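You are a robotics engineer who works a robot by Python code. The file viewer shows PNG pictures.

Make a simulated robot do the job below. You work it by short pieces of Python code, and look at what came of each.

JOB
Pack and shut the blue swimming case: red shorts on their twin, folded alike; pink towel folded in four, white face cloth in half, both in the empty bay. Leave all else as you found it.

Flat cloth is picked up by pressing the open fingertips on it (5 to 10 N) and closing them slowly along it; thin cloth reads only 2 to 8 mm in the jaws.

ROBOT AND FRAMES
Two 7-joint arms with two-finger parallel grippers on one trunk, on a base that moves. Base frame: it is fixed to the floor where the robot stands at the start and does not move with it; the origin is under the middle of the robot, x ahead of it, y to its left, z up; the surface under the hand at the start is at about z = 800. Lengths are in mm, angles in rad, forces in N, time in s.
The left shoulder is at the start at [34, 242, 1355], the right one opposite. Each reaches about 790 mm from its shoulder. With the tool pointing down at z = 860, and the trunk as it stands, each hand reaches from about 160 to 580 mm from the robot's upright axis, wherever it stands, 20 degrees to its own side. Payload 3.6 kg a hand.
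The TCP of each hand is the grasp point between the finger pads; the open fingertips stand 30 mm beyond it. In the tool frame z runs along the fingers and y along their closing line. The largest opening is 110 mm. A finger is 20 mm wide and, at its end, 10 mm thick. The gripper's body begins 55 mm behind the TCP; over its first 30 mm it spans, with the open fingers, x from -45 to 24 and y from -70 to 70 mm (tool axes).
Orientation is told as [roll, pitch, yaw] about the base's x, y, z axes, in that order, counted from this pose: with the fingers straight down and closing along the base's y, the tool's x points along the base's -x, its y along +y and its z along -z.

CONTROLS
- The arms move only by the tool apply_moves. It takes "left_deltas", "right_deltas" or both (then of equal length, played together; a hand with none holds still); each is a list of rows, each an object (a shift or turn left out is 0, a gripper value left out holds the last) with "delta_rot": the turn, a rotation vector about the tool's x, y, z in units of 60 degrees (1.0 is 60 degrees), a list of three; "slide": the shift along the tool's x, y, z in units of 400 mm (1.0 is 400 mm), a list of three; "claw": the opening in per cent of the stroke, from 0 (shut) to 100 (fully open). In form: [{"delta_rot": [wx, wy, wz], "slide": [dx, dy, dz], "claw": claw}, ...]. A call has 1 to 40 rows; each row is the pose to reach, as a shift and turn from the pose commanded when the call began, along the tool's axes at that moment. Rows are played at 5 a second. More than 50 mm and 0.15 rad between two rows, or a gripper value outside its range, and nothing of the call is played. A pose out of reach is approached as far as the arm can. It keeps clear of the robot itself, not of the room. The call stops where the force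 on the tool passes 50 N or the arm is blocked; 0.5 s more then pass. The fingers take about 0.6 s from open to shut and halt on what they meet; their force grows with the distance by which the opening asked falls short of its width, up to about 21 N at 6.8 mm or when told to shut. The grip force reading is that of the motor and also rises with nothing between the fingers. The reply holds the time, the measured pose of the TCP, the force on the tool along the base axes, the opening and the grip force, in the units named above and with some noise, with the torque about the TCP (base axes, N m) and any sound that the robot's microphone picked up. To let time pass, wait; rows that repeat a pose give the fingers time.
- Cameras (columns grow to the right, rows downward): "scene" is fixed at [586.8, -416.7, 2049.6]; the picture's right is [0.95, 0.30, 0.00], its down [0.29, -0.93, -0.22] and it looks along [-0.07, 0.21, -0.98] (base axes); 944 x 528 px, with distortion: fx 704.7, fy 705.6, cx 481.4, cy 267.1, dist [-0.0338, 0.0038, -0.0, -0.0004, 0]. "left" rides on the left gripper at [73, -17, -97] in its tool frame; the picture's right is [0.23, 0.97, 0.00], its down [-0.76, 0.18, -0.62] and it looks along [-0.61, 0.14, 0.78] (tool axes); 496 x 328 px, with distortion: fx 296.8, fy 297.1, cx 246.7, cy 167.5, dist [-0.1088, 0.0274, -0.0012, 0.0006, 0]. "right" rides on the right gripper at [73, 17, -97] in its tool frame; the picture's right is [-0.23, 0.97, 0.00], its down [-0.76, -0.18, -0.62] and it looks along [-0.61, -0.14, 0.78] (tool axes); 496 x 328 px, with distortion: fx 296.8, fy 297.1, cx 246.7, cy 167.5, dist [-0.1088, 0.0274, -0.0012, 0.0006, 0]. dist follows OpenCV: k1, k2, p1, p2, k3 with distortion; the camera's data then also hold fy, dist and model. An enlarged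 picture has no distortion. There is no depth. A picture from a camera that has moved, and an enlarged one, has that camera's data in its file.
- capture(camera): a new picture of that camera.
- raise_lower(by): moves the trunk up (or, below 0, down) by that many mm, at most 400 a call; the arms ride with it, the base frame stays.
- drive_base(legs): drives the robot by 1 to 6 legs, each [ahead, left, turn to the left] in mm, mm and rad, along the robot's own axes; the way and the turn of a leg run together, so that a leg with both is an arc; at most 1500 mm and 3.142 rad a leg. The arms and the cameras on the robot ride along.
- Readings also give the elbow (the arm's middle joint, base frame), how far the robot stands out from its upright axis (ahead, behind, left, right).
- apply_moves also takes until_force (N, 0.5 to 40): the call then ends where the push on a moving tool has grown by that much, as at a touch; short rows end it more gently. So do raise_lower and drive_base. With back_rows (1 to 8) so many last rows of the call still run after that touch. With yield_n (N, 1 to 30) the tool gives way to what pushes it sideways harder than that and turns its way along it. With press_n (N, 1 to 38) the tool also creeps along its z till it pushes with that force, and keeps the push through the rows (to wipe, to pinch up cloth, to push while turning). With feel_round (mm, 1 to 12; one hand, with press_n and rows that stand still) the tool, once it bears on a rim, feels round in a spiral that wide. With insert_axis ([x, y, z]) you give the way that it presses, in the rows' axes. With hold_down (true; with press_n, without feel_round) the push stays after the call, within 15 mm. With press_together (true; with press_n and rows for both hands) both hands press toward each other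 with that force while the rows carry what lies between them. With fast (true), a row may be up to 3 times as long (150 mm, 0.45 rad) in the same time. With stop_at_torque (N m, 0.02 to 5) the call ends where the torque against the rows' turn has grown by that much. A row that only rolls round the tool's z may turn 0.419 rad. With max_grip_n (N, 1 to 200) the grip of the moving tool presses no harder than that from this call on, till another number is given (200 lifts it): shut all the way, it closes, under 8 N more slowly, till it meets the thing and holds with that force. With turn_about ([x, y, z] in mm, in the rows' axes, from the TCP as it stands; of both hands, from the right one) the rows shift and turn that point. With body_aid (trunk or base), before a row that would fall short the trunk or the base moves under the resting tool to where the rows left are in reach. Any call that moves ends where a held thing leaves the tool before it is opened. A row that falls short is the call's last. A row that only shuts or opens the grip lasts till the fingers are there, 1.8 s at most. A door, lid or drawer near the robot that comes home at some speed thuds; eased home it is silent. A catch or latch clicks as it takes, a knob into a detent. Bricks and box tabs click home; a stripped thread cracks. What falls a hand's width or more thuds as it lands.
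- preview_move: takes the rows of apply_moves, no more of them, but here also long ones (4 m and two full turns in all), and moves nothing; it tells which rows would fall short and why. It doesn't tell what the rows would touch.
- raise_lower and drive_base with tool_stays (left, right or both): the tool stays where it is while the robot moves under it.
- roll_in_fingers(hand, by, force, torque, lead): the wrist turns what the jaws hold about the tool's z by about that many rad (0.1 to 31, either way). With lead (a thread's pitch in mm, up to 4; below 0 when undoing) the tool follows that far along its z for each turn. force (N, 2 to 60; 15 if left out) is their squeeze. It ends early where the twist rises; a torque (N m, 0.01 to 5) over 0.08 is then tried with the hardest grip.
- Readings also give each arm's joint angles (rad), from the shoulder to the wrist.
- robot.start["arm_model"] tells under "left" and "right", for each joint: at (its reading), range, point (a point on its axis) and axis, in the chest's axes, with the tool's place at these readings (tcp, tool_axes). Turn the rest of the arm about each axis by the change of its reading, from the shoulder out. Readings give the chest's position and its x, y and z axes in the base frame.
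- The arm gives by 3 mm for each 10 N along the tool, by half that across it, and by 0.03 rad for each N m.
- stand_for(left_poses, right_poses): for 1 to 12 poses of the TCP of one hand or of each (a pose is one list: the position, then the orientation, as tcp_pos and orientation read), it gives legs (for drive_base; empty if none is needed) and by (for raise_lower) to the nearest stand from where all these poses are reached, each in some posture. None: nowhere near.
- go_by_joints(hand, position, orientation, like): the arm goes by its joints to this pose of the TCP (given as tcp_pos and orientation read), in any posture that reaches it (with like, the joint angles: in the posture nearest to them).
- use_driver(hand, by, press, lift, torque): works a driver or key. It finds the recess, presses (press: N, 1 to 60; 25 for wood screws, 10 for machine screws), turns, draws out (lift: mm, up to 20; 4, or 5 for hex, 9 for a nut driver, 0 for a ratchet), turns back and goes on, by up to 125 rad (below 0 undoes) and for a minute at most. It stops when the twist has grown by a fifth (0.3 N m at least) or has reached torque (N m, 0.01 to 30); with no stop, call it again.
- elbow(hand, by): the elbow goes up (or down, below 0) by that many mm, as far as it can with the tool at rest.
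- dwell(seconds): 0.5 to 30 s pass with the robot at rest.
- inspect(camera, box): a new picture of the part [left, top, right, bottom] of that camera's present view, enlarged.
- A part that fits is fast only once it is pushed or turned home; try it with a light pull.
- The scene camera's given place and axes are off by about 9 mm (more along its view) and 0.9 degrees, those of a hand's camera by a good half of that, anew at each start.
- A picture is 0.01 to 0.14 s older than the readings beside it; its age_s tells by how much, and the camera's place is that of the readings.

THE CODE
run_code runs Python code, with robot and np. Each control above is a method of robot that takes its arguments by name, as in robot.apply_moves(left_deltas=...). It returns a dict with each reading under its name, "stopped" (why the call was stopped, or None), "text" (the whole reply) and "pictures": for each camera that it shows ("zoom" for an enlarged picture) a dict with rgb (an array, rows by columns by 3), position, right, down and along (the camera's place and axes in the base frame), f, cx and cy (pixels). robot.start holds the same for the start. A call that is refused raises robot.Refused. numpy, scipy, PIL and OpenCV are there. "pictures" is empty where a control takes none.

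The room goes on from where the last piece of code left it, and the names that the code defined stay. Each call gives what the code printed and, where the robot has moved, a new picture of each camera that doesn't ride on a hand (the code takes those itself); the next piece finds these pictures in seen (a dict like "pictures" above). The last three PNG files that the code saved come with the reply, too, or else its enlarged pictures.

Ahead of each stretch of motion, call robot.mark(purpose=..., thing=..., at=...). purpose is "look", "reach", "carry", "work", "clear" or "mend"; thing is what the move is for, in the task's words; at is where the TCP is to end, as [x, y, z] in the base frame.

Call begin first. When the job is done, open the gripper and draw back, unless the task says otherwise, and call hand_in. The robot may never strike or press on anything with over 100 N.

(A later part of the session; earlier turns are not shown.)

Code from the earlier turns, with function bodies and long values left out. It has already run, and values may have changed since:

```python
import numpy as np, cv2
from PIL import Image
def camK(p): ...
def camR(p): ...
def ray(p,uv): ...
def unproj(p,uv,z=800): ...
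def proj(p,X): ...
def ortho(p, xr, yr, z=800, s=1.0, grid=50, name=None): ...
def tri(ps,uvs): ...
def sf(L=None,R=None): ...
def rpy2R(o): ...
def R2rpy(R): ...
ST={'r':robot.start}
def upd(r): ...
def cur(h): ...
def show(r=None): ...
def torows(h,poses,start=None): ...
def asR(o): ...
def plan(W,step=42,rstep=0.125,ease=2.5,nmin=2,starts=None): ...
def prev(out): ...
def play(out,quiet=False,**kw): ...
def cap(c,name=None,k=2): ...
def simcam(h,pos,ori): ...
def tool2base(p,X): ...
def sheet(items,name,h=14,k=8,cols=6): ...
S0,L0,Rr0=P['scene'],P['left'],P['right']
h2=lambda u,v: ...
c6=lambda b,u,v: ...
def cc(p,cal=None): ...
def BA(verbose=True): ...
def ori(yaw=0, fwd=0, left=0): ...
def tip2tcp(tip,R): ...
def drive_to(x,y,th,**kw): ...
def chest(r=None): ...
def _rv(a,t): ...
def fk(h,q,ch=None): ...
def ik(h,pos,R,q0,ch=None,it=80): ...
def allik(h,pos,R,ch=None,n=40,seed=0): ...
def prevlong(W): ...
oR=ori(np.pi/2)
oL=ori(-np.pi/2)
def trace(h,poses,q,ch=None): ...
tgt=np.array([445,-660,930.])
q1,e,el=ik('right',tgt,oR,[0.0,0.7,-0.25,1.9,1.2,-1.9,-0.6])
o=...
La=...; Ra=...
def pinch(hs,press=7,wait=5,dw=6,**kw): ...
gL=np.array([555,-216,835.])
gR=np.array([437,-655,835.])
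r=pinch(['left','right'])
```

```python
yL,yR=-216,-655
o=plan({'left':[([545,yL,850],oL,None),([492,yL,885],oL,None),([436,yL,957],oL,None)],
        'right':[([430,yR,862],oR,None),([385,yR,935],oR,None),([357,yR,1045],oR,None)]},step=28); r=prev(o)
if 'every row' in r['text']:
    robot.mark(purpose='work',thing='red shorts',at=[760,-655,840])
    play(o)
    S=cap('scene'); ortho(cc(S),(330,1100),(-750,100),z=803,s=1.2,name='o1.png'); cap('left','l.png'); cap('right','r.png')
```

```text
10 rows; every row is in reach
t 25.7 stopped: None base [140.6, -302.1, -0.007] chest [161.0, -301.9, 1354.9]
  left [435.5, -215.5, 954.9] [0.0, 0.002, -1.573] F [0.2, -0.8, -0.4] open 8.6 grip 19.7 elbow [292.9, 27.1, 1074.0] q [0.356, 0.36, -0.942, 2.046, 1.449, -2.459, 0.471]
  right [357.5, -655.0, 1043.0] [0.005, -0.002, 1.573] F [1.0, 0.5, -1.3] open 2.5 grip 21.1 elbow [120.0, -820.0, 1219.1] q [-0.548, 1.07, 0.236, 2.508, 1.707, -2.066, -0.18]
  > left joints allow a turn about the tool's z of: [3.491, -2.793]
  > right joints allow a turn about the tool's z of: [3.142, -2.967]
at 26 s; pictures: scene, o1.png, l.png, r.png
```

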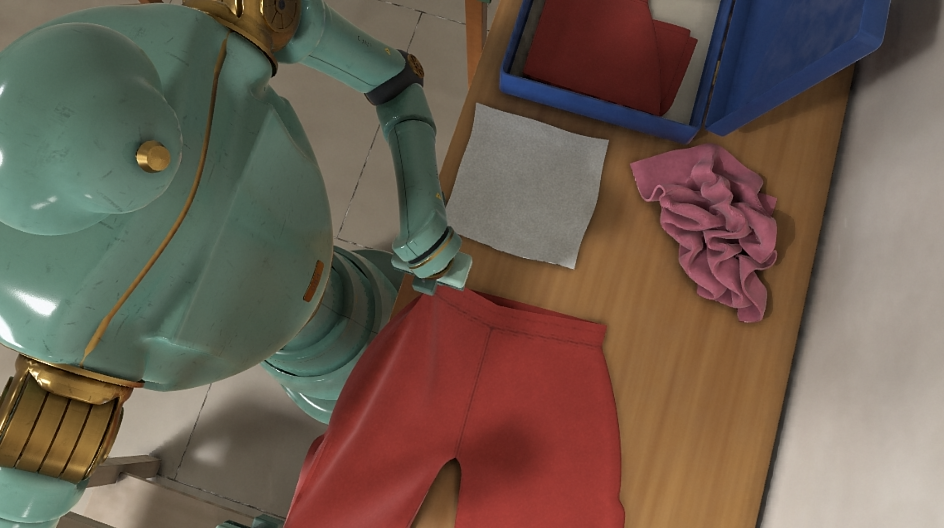

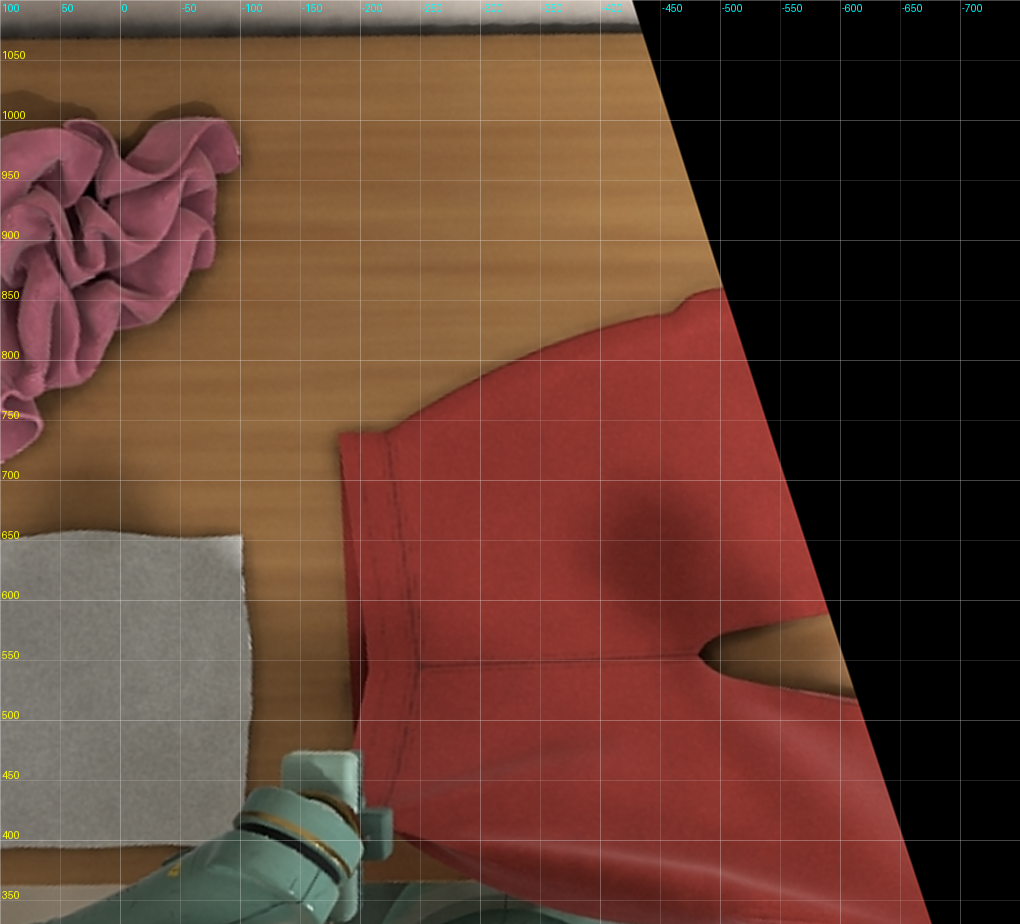

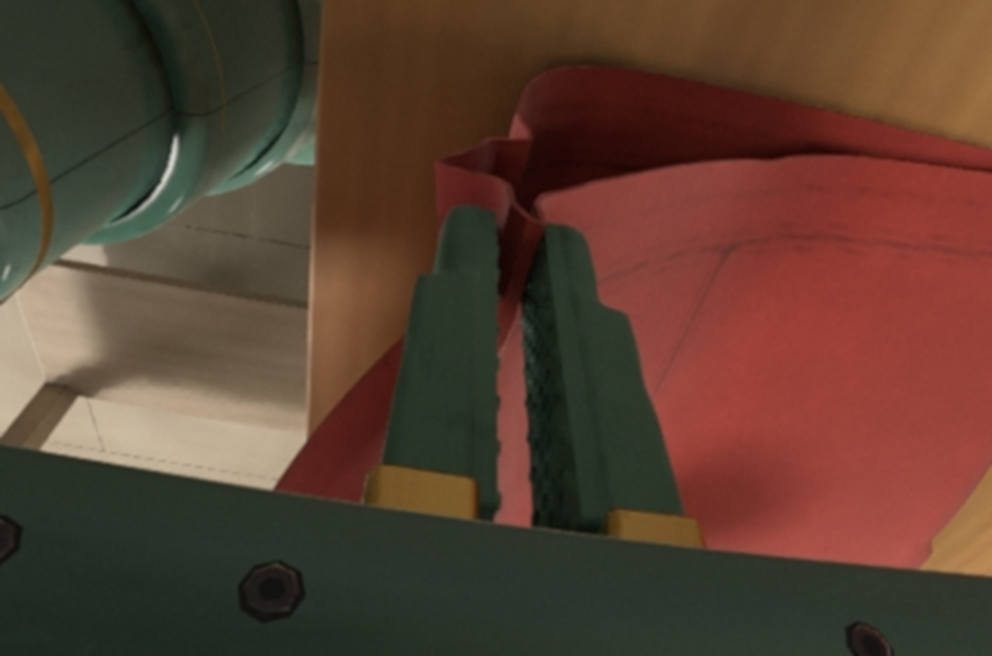

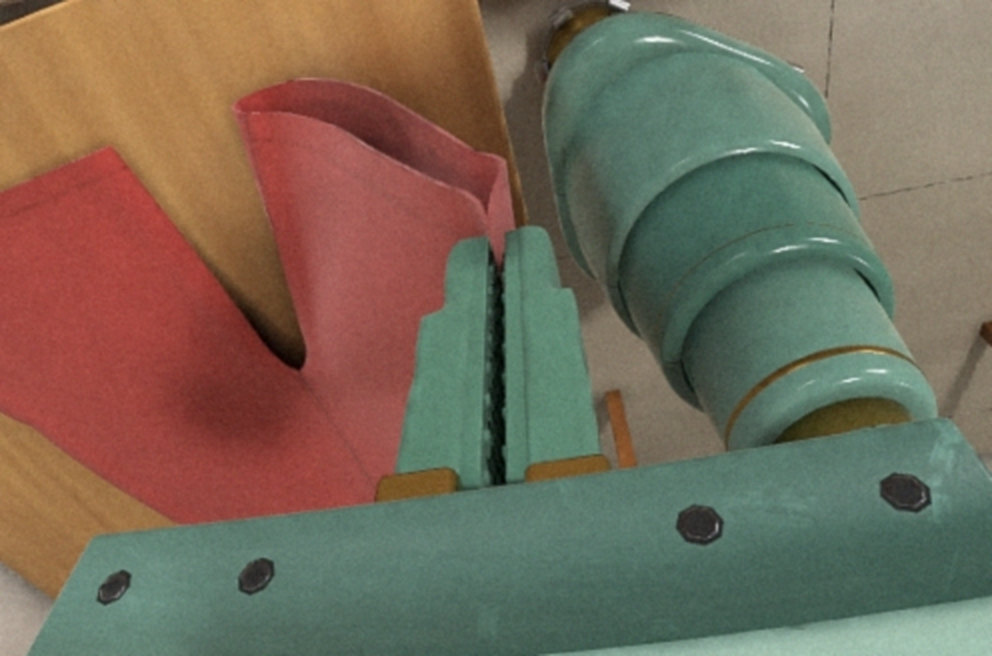

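```python
tb=lambda yaw,a: ori(yaw,-a)
o=plan({'left':[([404,yL,1008],tb(-np.pi/2,0.1),None),([450,yL,1000],tb(-np.pi/2,0.1),None),([505,yL+2,968],oL,None),([548,yL+4,950],oL,None)],
        'right':[([360,yR,1118],tb(np.pi/2,0.2),None),([435,yR,1118],tb(np.pi/2,0.15),None),([520,yR+4,1085],oR,None),([600,yR+8,1045],oR,None)]},step=30); r=prev(o)
if 'every row' in r['text']:
    play(o)
    S=cap('scene'); ortho(cc(S),(330,1100),(-750,100),z=803,s=1.2,name='o1.png'); Lc=cap('left','l.png'); Rc=cap('right','r.png')
```

```text
13 rows; right hand would fall short: row 2 (row 2: joint 4 at its end (1 is at the shoulder); short by 24.0 mm and 0.035 rad; another posture of the arm reaches the last pose; with body_aid the robot looks for a place from which the rows are in reach)
at 26 s; pictures: scene
```

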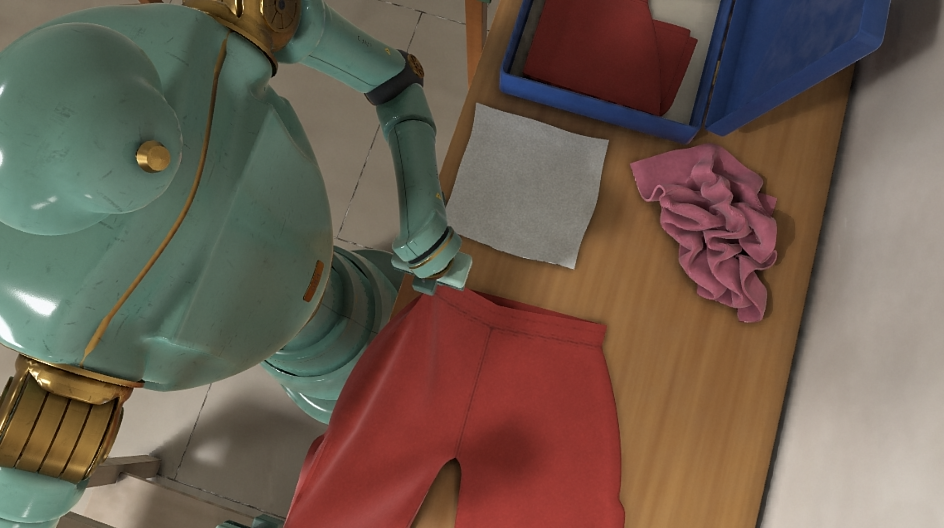

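```python
o=plan({'left':[([410,yL,1010],tb(-np.pi/2,0.1),None),([455,yL,1000],tb(-np.pi/2,0.1),None),([508,yL+2,968],oL,None),([552,yL+4,950],oL,None)],
        'right':[([368,yR,1125],tb(np.pi/2,0.3),None),([440,yR,1120],tb(np.pi/2,0.2),None),([523,yR+4,1085],oR,None),([605,yR+8,1045],oR,None)]},step=30,rstep=0.1); r=prev(o)
if 'every row' in r['text']:
    play(o)
    S=cap('scene'); ortho(cc(S),(330,1100),(-750,100),z=803,s=1.2,name='o1.png'); Lc=cap('left','l.png'); Rc=cap('right','r.png')
```

```text
14 rows; every row is in reach
t 29.8 stopped: None base [140.6, -302.1, -0.007] chest [160.9, -302.1, 1354.6]
  left [551.7, -211.7, 949.3] [-0.002, -0.002, -1.566] F [-0.1, -0.7, -0.3] open 8.4 grip 19.9 elbow [365.0, 7.0, 1108.1] q [0.618, 0.297, -0.92, 1.637, 1.414, -2.197, 0.133]
  right [604.9, -647.6, 1045.6] [0.0, 0.0, 1.569] F [-0.1, 0.0, -0.6] open 2.3 grip 21.2 elbow [403.9, -752.1, 1417.1] q [-1.157, 2.368, 0.583, 1.632, 2.135, -1.007, -0.695]
  > left joints allow a turn about the tool's z of: [3.142, -3.142]
  > right joints allow a turn about the tool's z of: [3.84, -2.269]
at 30 s; pictures: scene, o1.png, l.png, r.png
```

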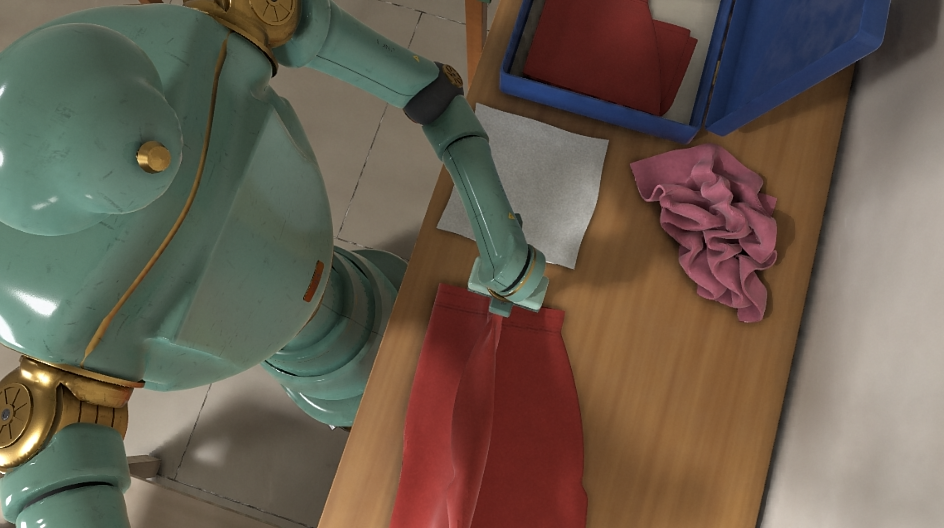

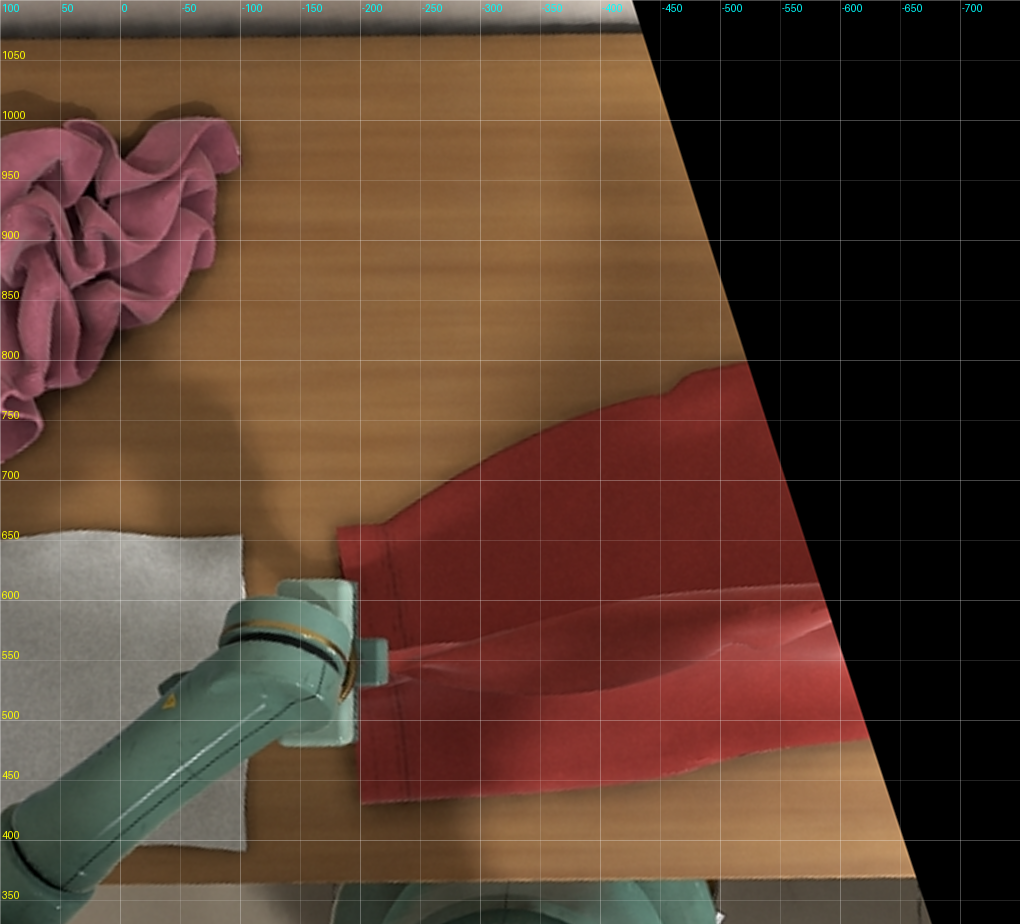

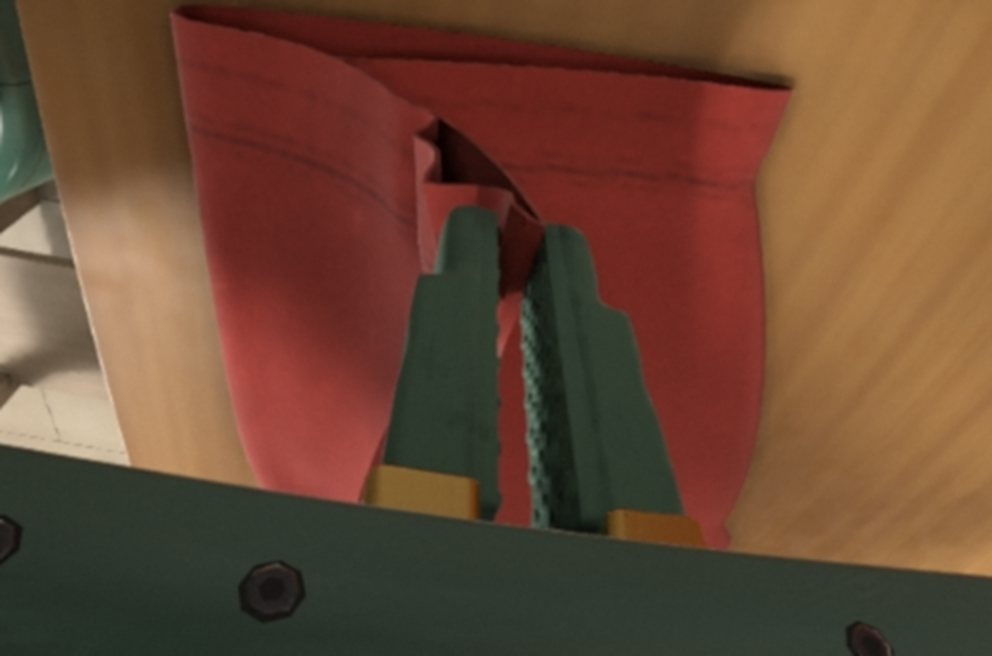

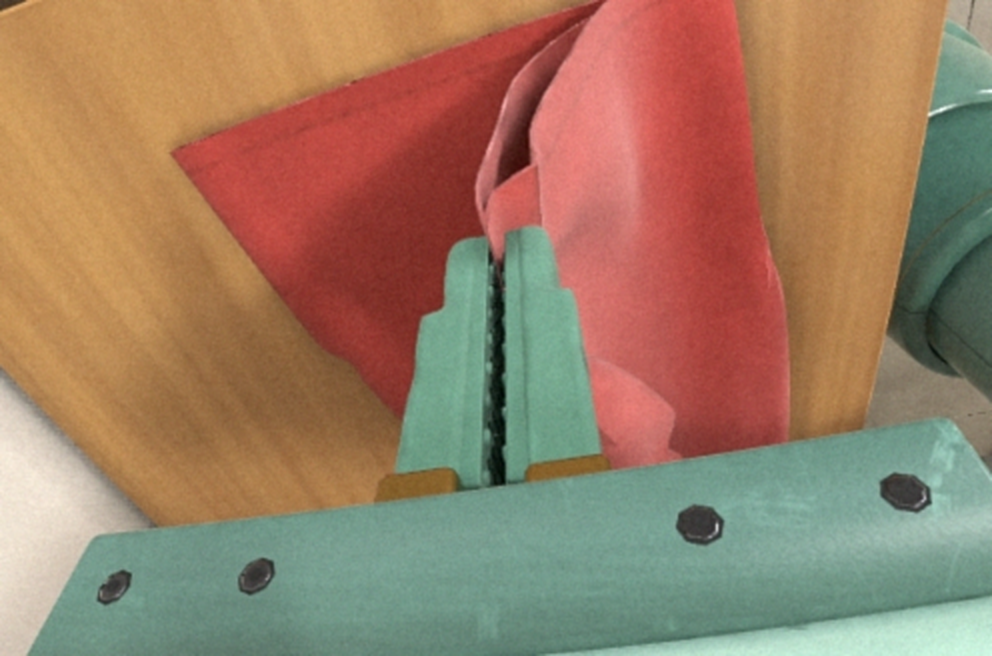

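```python
print('hem corner',unproj(cc(Rc),[h2(172,153),h2(600,2),h2(335,357)],z=803),'waist',unproj(cc(Lc),[h2(792,88),h2(755,182),h2(172,12)],z=806))
r=upd(robot.raise_lower(by=-230,tool_stays='both')); show(r); print(r['chest axes'],r['trunk travel left (down, up)'],r['stands out'])
```

```text
hem corner [[ 812.1 -644.5  803. ]
 [ 549.5 -664.4  803. ]
 [ 775.4 -469.9  803. ]] waist [[ 656.1 -180.6  806. ]
 [ 660.3 -219.2  806. ]
 [ 428.5 -206.6  806. ]]
t 34.3 stopped: None base [140.6, -302.1, -0.007] chest [221.2, -302.3, 1127.0]
  left [551.9, -211.4, 950.3] [0.002, -0.005, -1.573] F [0.0, -0.7, -0.4] open 8.4 grip 19.7 elbow [519.9, 61.1, 1044.1] q [1.459, 0.49, -1.166, 2.124, 2.423, -2.484, 0.963]
  right [604.6, -647.4, 1046.0] [0.0, 0.002, 1.571] F [-0.4, 0.2, -0.9] open 2.3 grip 21.1 elbow [355.0, -783.9, 1288.0] q [-0.29, 2.224, 0.529, 1.901, 2.567, -1.6, -0.504]
[[0.9784, -0.0076, -0.2064], [0.0078, 1.0, 0.0001], [0.2064, -0.0017, 0.9785]] [-239.0, 524.0] [520.0, 320.0, 430.0, 560.0]
at 34 s; pictures: scene
```

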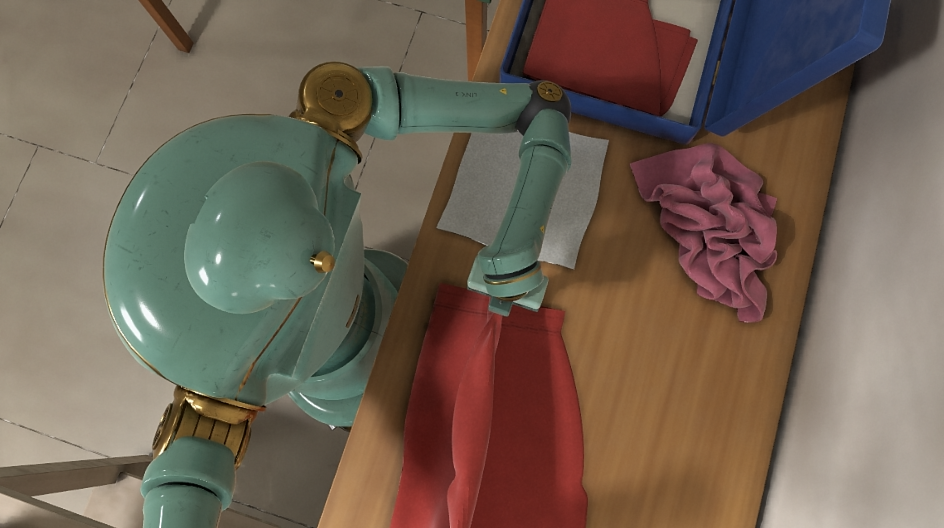

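```python
a=0.075
oL2=ori(-np.pi/2+a); oR2=ori(np.pi/2+a)
o=plan({'left':[([580,-208,915],ori(-np.pi/2+a/2),None),([598,-205,875],oL2,None),([604,-204,847],oL2,None)],
        'right':[([685,-640,985],ori(np.pi/2+a/2),None),([738,-634,900],oR2,None),([754,-632,847],oR2,None)]},step=28); r=prev(o)
if 'every row' in r['text']:
    play(o)
    S=cap('scene'); ortho(cc(S),(330,900),(-750,-100),z=805,s=1.6,name='o1.png'); Ld=cap('left','l.png'); Rd=cap('right','r.png')
```

```text
11 rows; every row is in reach
t 37.5 stopped: None base [140.6, -302.1, -0.007] chest [222.4, -302.3, 1125.4]
  left [604.4, -203.7, 846.5] [-0.004, 0.007, -1.495] F [0.4, -0.6, 0.2] open 8.4 grip 19.8 elbow [494.2, 55.1, 974.0] q [1.206, 0.469, -1.154, 1.894, 1.984, -2.339, 0.634]
  right [755.4, -632.2, 846.8] [-0.003, -0.004, 1.642] F [-0.1, 0.0, 1.1] open 2.3 grip 21.1 elbow [503.9, -705.9, 1164.1] q [-1.127, 2.538, 0.792, 1.192, 2.388, -1.255, -0.913]
  > left joints allow a turn about the tool's z of: [3.84, -2.618]
  > right joints allow a turn about the tool's z of: [3.84, -2.094]
at 38 s; pictures: scene, o1.png, l.png, r.png
```

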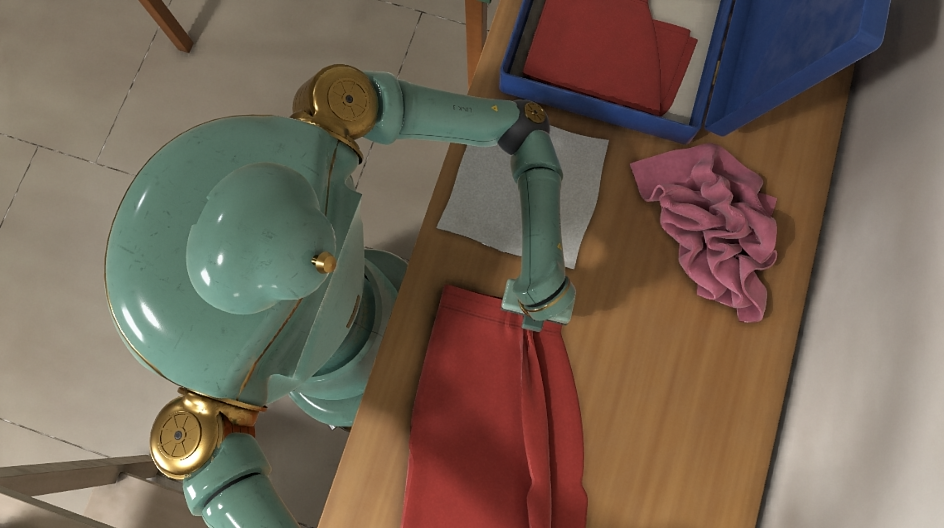

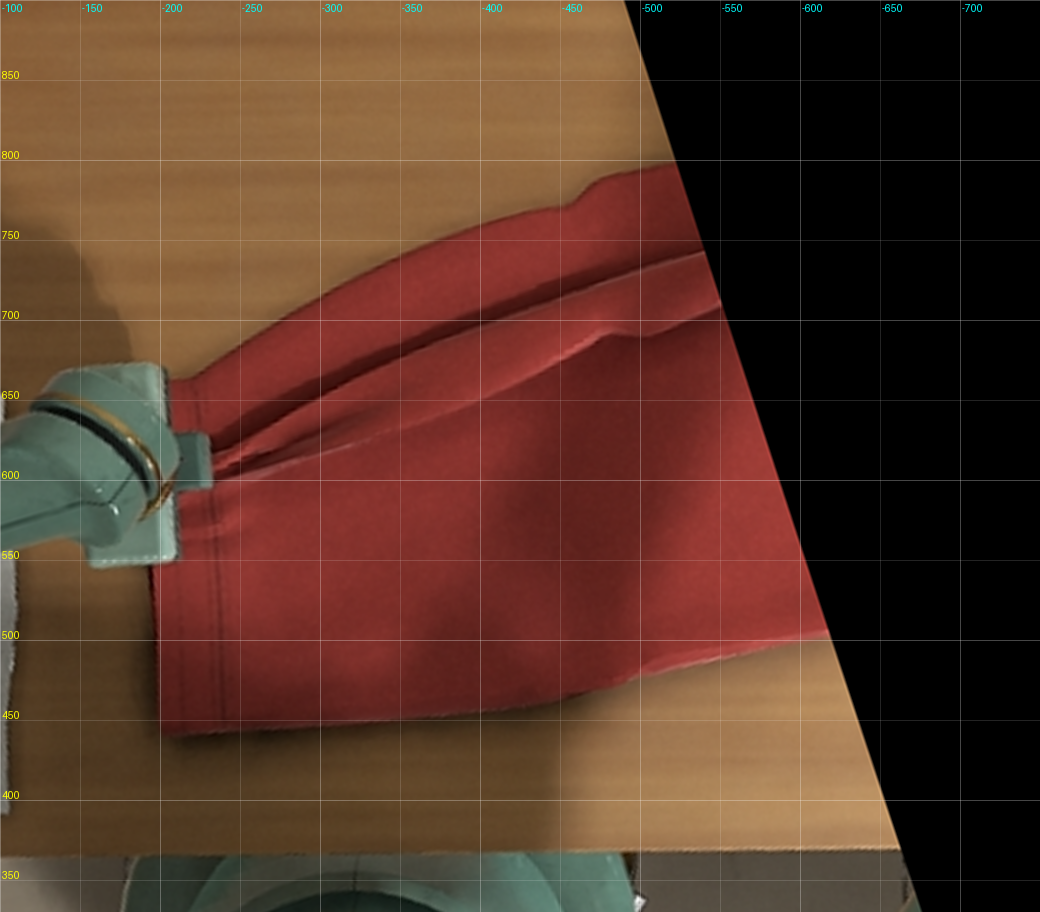

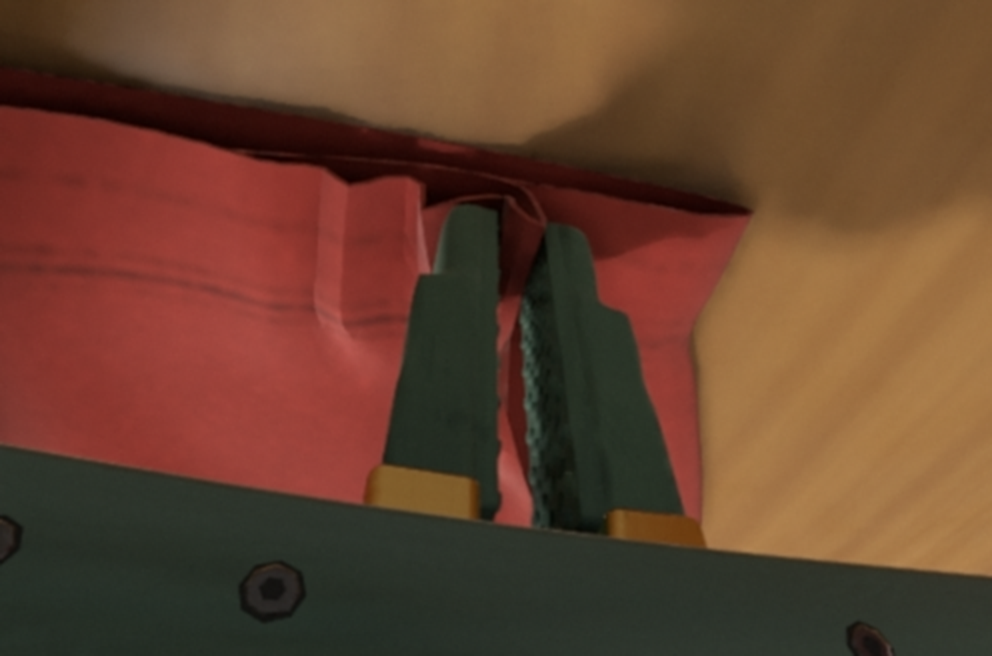

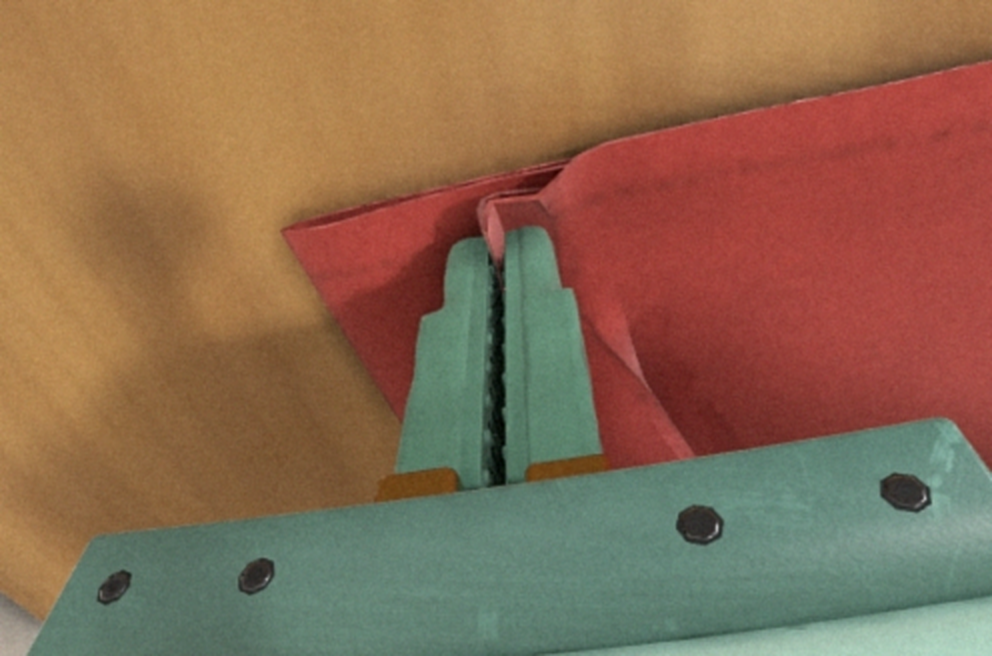

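```python
robot.mark(purpose='clear',thing='red shorts',at=[775,-631,880])
o=plan({'left':[([618,-203,848],oL2,30),([632,-202,880],ori(-np.pi/2+a,0.15),40)],
        'right':[([769,-631,848],ori(np.pi/2+a,0.05),26),([783,-630,880],ori(np.pi/2+a,0.2),40)]},step=12,rstep=0.08,ease=1.5); r=prev(o)
if 'every row' in r['text']:
    play(o)
    S=cap('scene'); ortho(cc(S),(330,900),(-750,-100),z=805,s=1.6,name='o1.png'); Ld=cap('left','l.png'); Rd=cap('right','r.png')
```

```text
5 rows; every row is in reach
t 39.4 stopped: None base [140.6, -302.1, -0.007] chest [222.4, -302.3, 1125.4]
  left [631.8, -201.8, 879.6] [0.15, -0.012, -1.497] F [0.1, 0.0, -0.1] open 38.4 grip 0.0 elbow [498.9, 56.0, 984.0] q [1.241, 0.469, -1.105, 1.93, 1.906, -2.363, 0.627]
  right [782.5, -629.5, 879.3] [-0.197, 0.016, 1.648] F [-0.1, -0.4, -0.1] open 40.5 grip 0.0 elbow [494.0, -714.8, 1184.1] q [-1.044, 2.505, 0.782, 1.286, 2.217, -1.084, -0.873]
  > left joints allow a turn about the tool's z of: [3.84, -2.443]
  > right joints allow a turn about the tool's z of: [3.84, -2.094]
at 39 s; pictures: scene, o1.png, l.png, r.png
```

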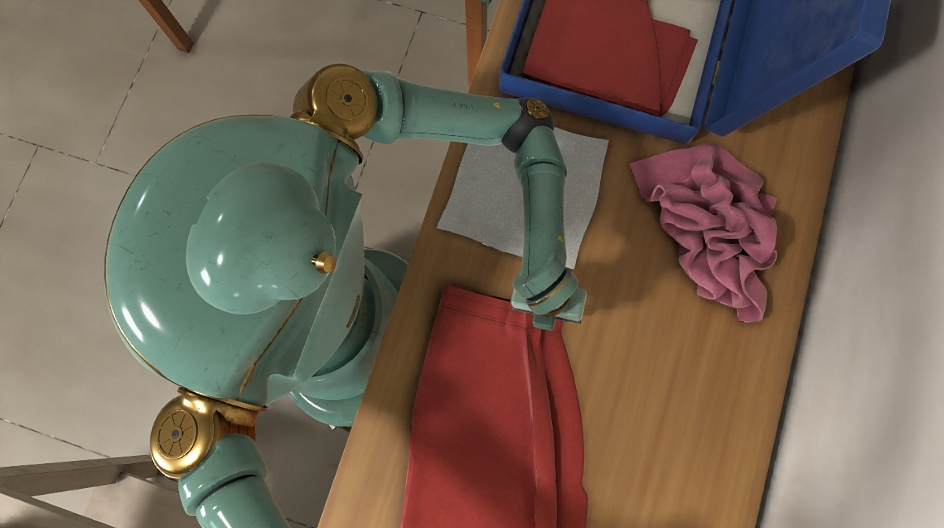

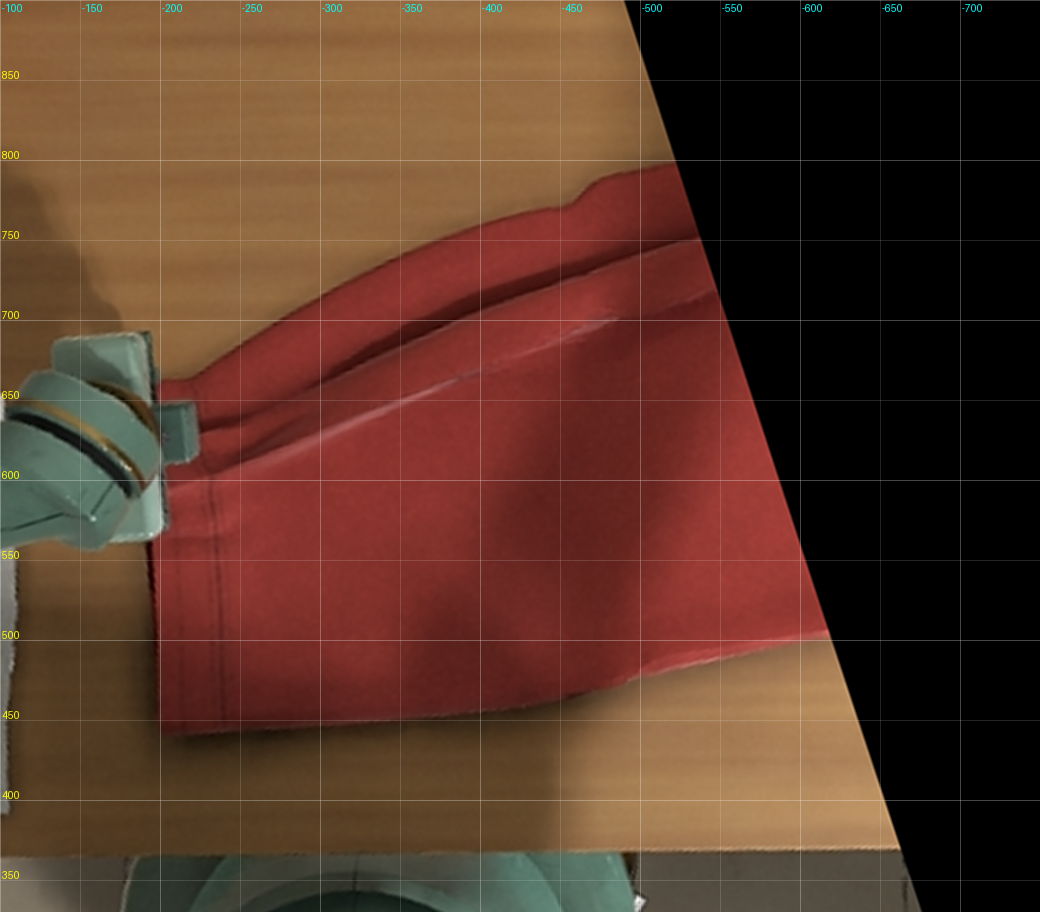

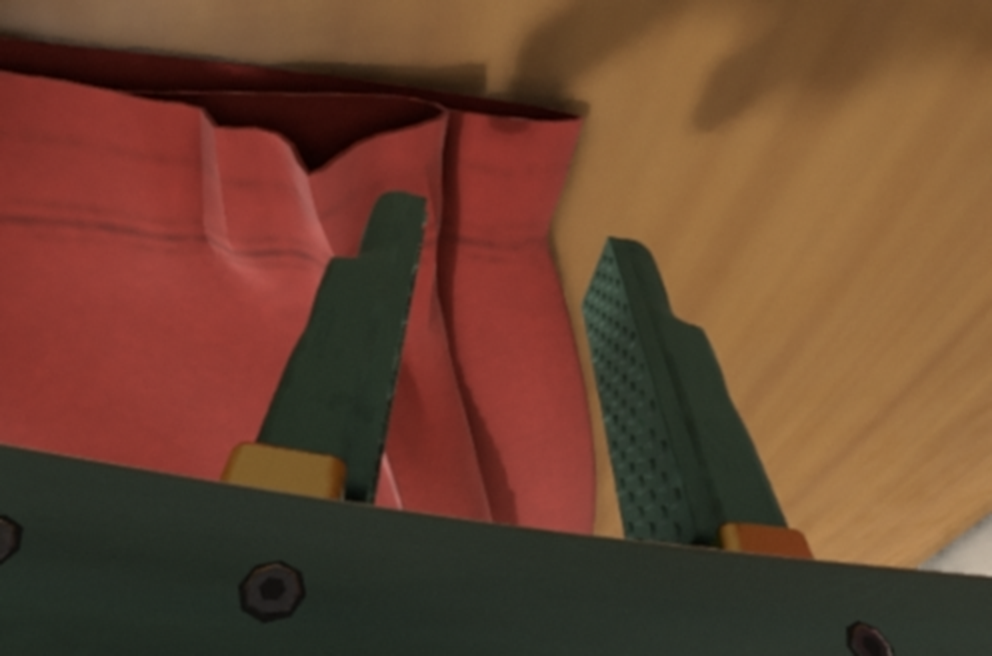

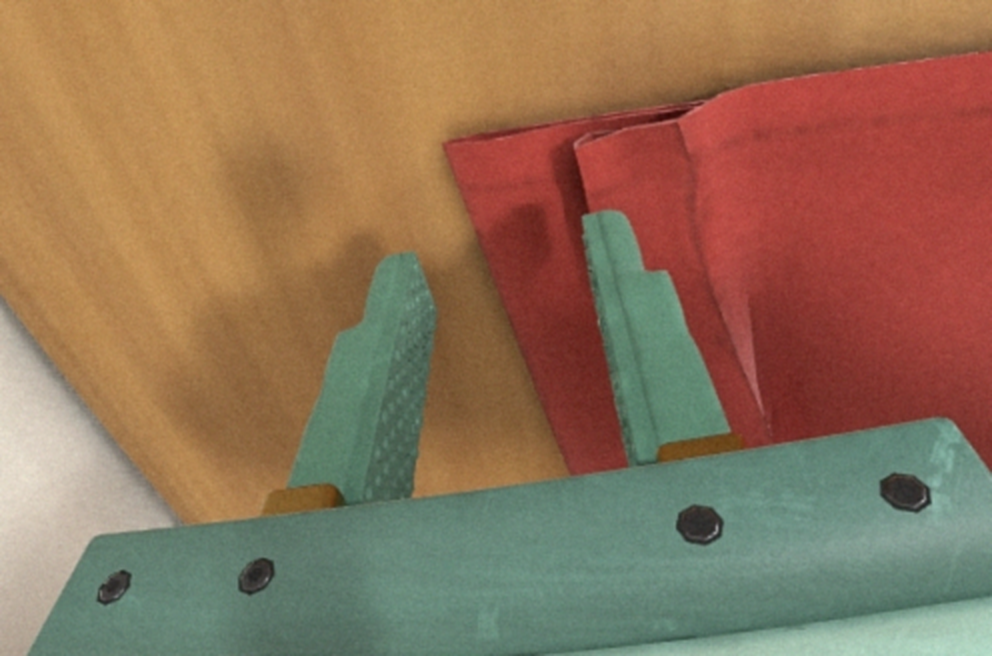

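```python
print('R seam',unproj(cc(Rd),[h2(680,124),h2(700,240),h2(765,410)],z=810),'edge',unproj(cc(Rd),[h2(574,145),h2(585,210)],z=808),'lower',unproj(cc(Rd),[h2(443,144)],z=803))
for z in [815,825]: print('L seam',unproj(cc(Ld),[h2(310,172),h2(330,255)],z=z),'edge',unproj(cc(Ld),[h2(445,108),h2(438,240)],z=z))
print('lower',unproj(cc(Ld),[h2(581,120)],z=808))
r=robot.inspect(camera='scene',box=[380,270,640,528]); Image.fromarray(r['pictures']['zoom']['rgb']).save('z1.png')
```

```text
R seam [[ 745.5 -647.4  810. ]
 [ 738.5 -611.3  810. ]
 [ 710.8 -539.2  810. ]] edge [[ 774.7 -642.4  808. ]
 [ 772.9 -621.5  808. ]] lower [[ 815.5 -643.7  803. ]]
L seam [[ 590.8 -209.2  815. ]
 [ 599.  -233.   815. ]] edge [[ 620.1 -185.3  815. ]
 [ 627.5 -222.   815. ]]
L seam [[ 591.2 -204.3  825. ]
 [ 598.9 -226.4  825. ]] edge [[ 618.4 -182.   825. ]
 [ 625.3 -216.2  825. ]]
lower [[ 657.1 -181.7  808. ]]
at 39 s; pictures: z1.png
```

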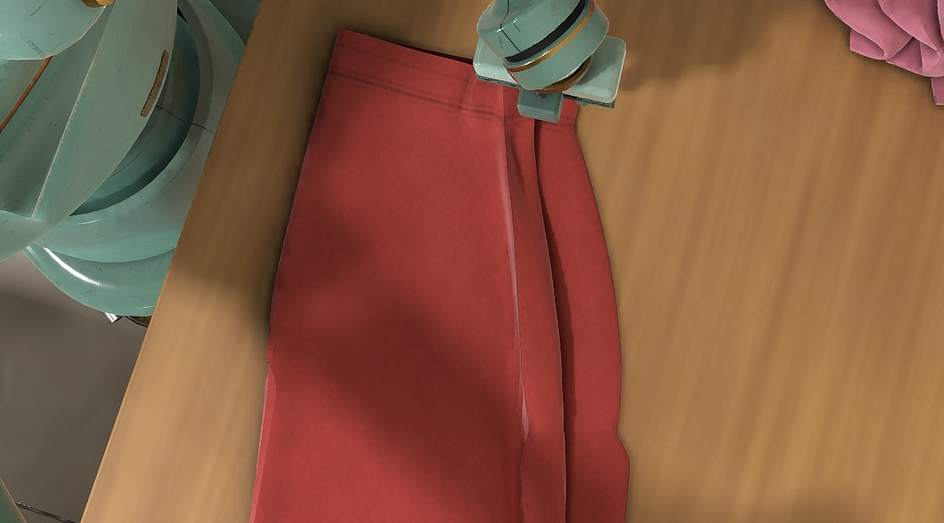

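```python
sL=ori(-np.pi/2+a,0.15); sR=ori(np.pi/2+a,0.22)
tL=np.array([607,-270,812.]); tR=np.array([709,-560,812.])
robot.mark(purpose='mend',thing='red shorts',at=tip2tcp(tR+[72,5,0],sR).tolist())
o=plan({'left':[(tip2tcp(tL+[-12,8,32],sL),sL,0),(tip2tcp(tL,sL),sL,0)],'right':[(tip2tcp(tR+[-8,-8,32],sR),sR,0),(tip2tcp(tR,sR),sR,0)]},step=25); r=prev(o)
if 'every row' in r['text']:
    play(o)
    d=np.array([np.cos(a),np.sin(a),0])
    o={h:[(cur(h)[0]+d*s,cur(h)[1],None) for s in [0,0,0,4,10,17,24,31,38,45]] for h in ['left','right']}
    play(o,press_n=3)
    S=cap('scene'); ortho(cc(S),(330,900),(-750,-100),z=805,s=1.6,name='o1.png'); Ld=cap('left','l.png'); Rd=cap('right','r.png')
```

```text
8 rows; every row is in reach
t 41.9 stopped: None base [140.6, -302.1, -0.007] chest [222.1, -302.3, 1125.9]
  left [601.7, -269.9, 841.1] [0.15, -0.009, -1.497] F [0.0, -0.2, 0.1] open 0.0 grip 16.5 elbow [501.0, 0.9, 956.0] q [1.175, 0.29, -1.203, 1.88, 1.768, -2.353, 0.738]
  right [702.3, -560.3, 841.6] [-0.222, 0.019, 1.642] F [0.0, -0.5, 0.3] open 0.0 grip 14.7 elbow [488.0, -717.8, 1199.0] q [-0.979, 2.499, 0.691, 1.74, 1.82, -0.911, -0.377]
  > left joints allow a turn about the tool's z of: [3.84, -2.269]
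  > right joints allow a turn about the tool's z of: [3.316, -2.618]
t 44.4 stopped: None base [140.6, -302.1, -0.007] chest [222.0, -302.3, 1125.9]
  left [648.4, -266.9, 835.4] [0.148, -0.009, -1.497] F [-1.0, 0.2, 1.0] open 0.0 grip 17.0 elbow [503.0, -11.2, 955.2] q [1.169, 0.25, -1.129, 1.696, 1.677, -2.286, 0.527]
  right [748.4, -556.8, 838.9] [-0.22, 0.019, 1.644] F [-0.2, -0.2, 0.2] open 0.0 grip 14.5 elbow [507.0, -696.0, 1182.1] q [-1.066, 2.578, 0.757, 1.51, 1.965, -0.941, -0.545]
  > left joints allow a turn about the tool's z of: [3.491, -2.443]
  > right joints allow a turn about the tool's z of: [3.491, -2.443]
at 44 s; pictures: scene, o1.png, l.png, r.png
```

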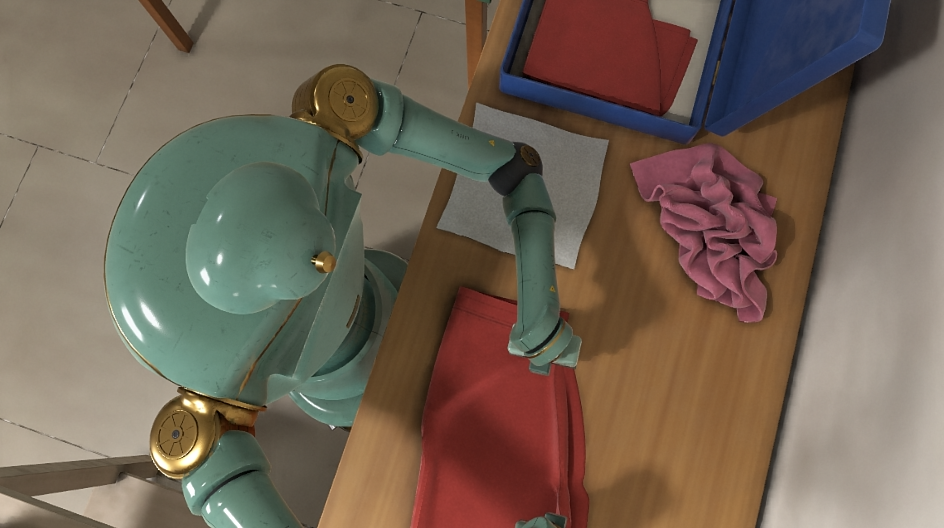

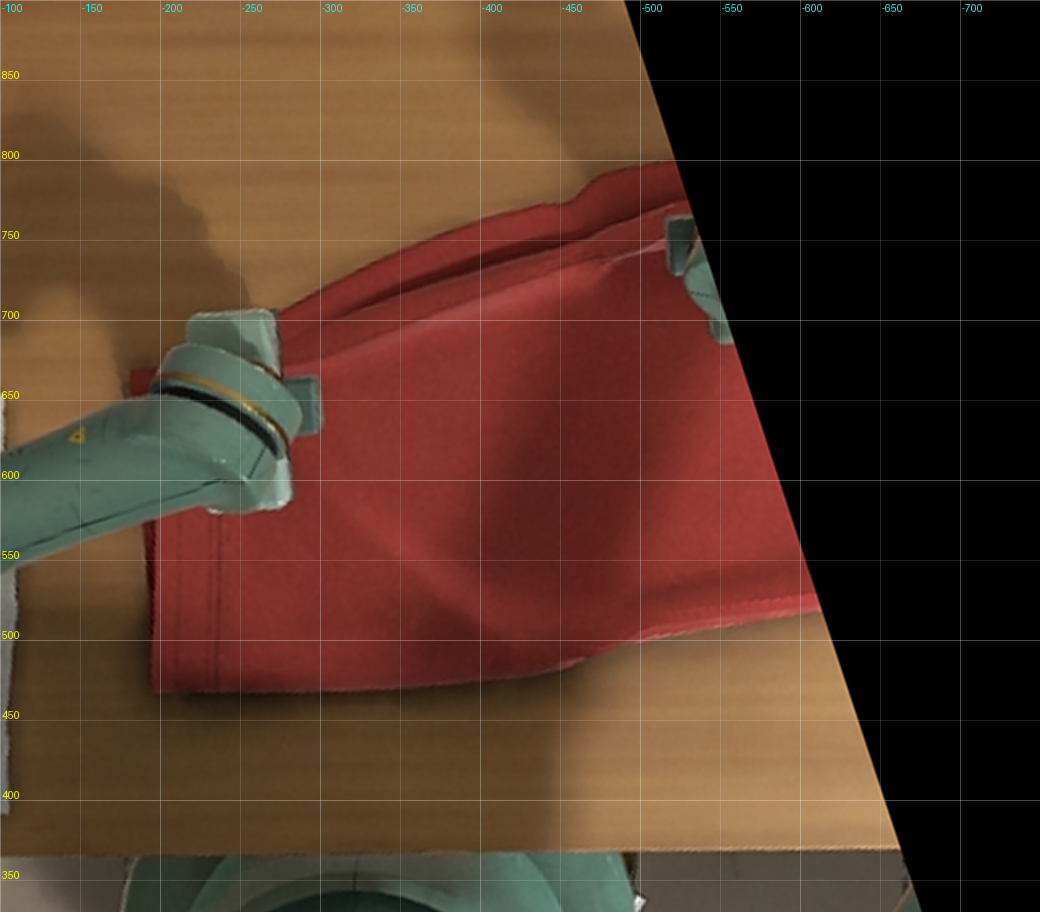

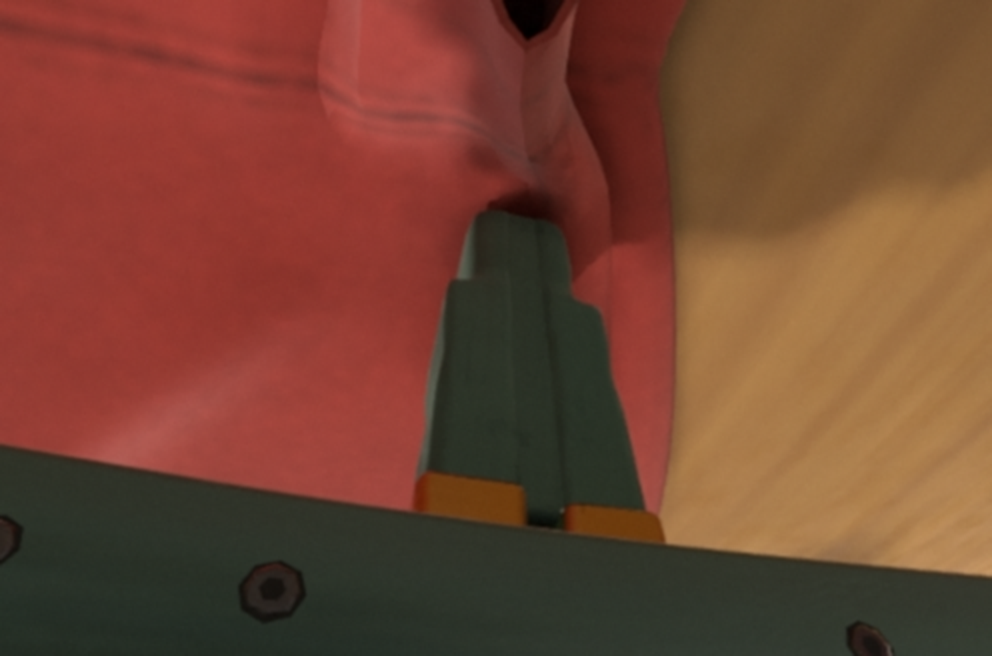

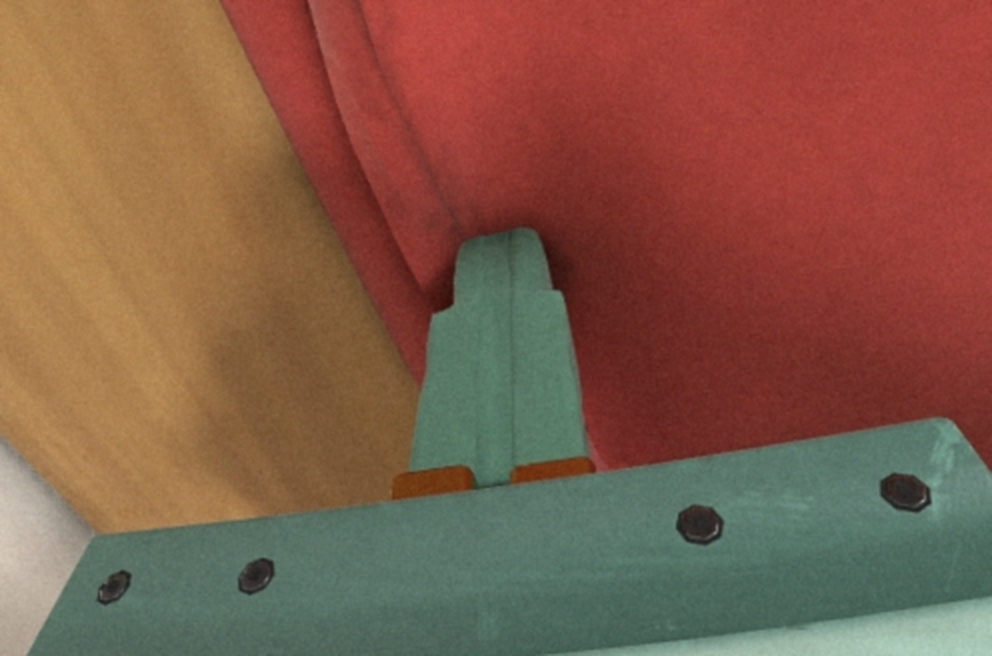

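```python
pL,RL=cur('left'); pR,RR=cur('right')
o={'left':[(pL+d*s*20+[0,0,z],RL,None) for s,z in [(.2,0),(.45,0),(.7,0),(.9,0),(1,3),(1.05,20),(1.05,50),(1,75),(1,85)]],
   'right':[(pR+d*s*31+[0,0,z],RR,None) for s,z in [(.2,-.5),(.45,-1),(.7,-1),(.9,-1),(1,3),(1.05,20),(1.05,50),(1,75),(1,85)]]}
r=prev(o)
if 'every row' in r['text']:
    play(o)
    S=cap('scene'); ortho(cc(S),(330,900),(-750,-100),z=805,s=1.6,name='o1.png'); Ld=cap('left','l.png'); Rd=cap('right','r.png')
```

```text
9 rows; right hand would fall short: row 3, 4, 5, 6 (row 3: joint 1, 2 at its end (1 is at the shoulder); short by 5.0 mm and 0.0 rad; another posture of the arm reaches the last pose; with body_aid the robot looks for a place from which the rows are in reach)
at 44 s; pictures: scene
```

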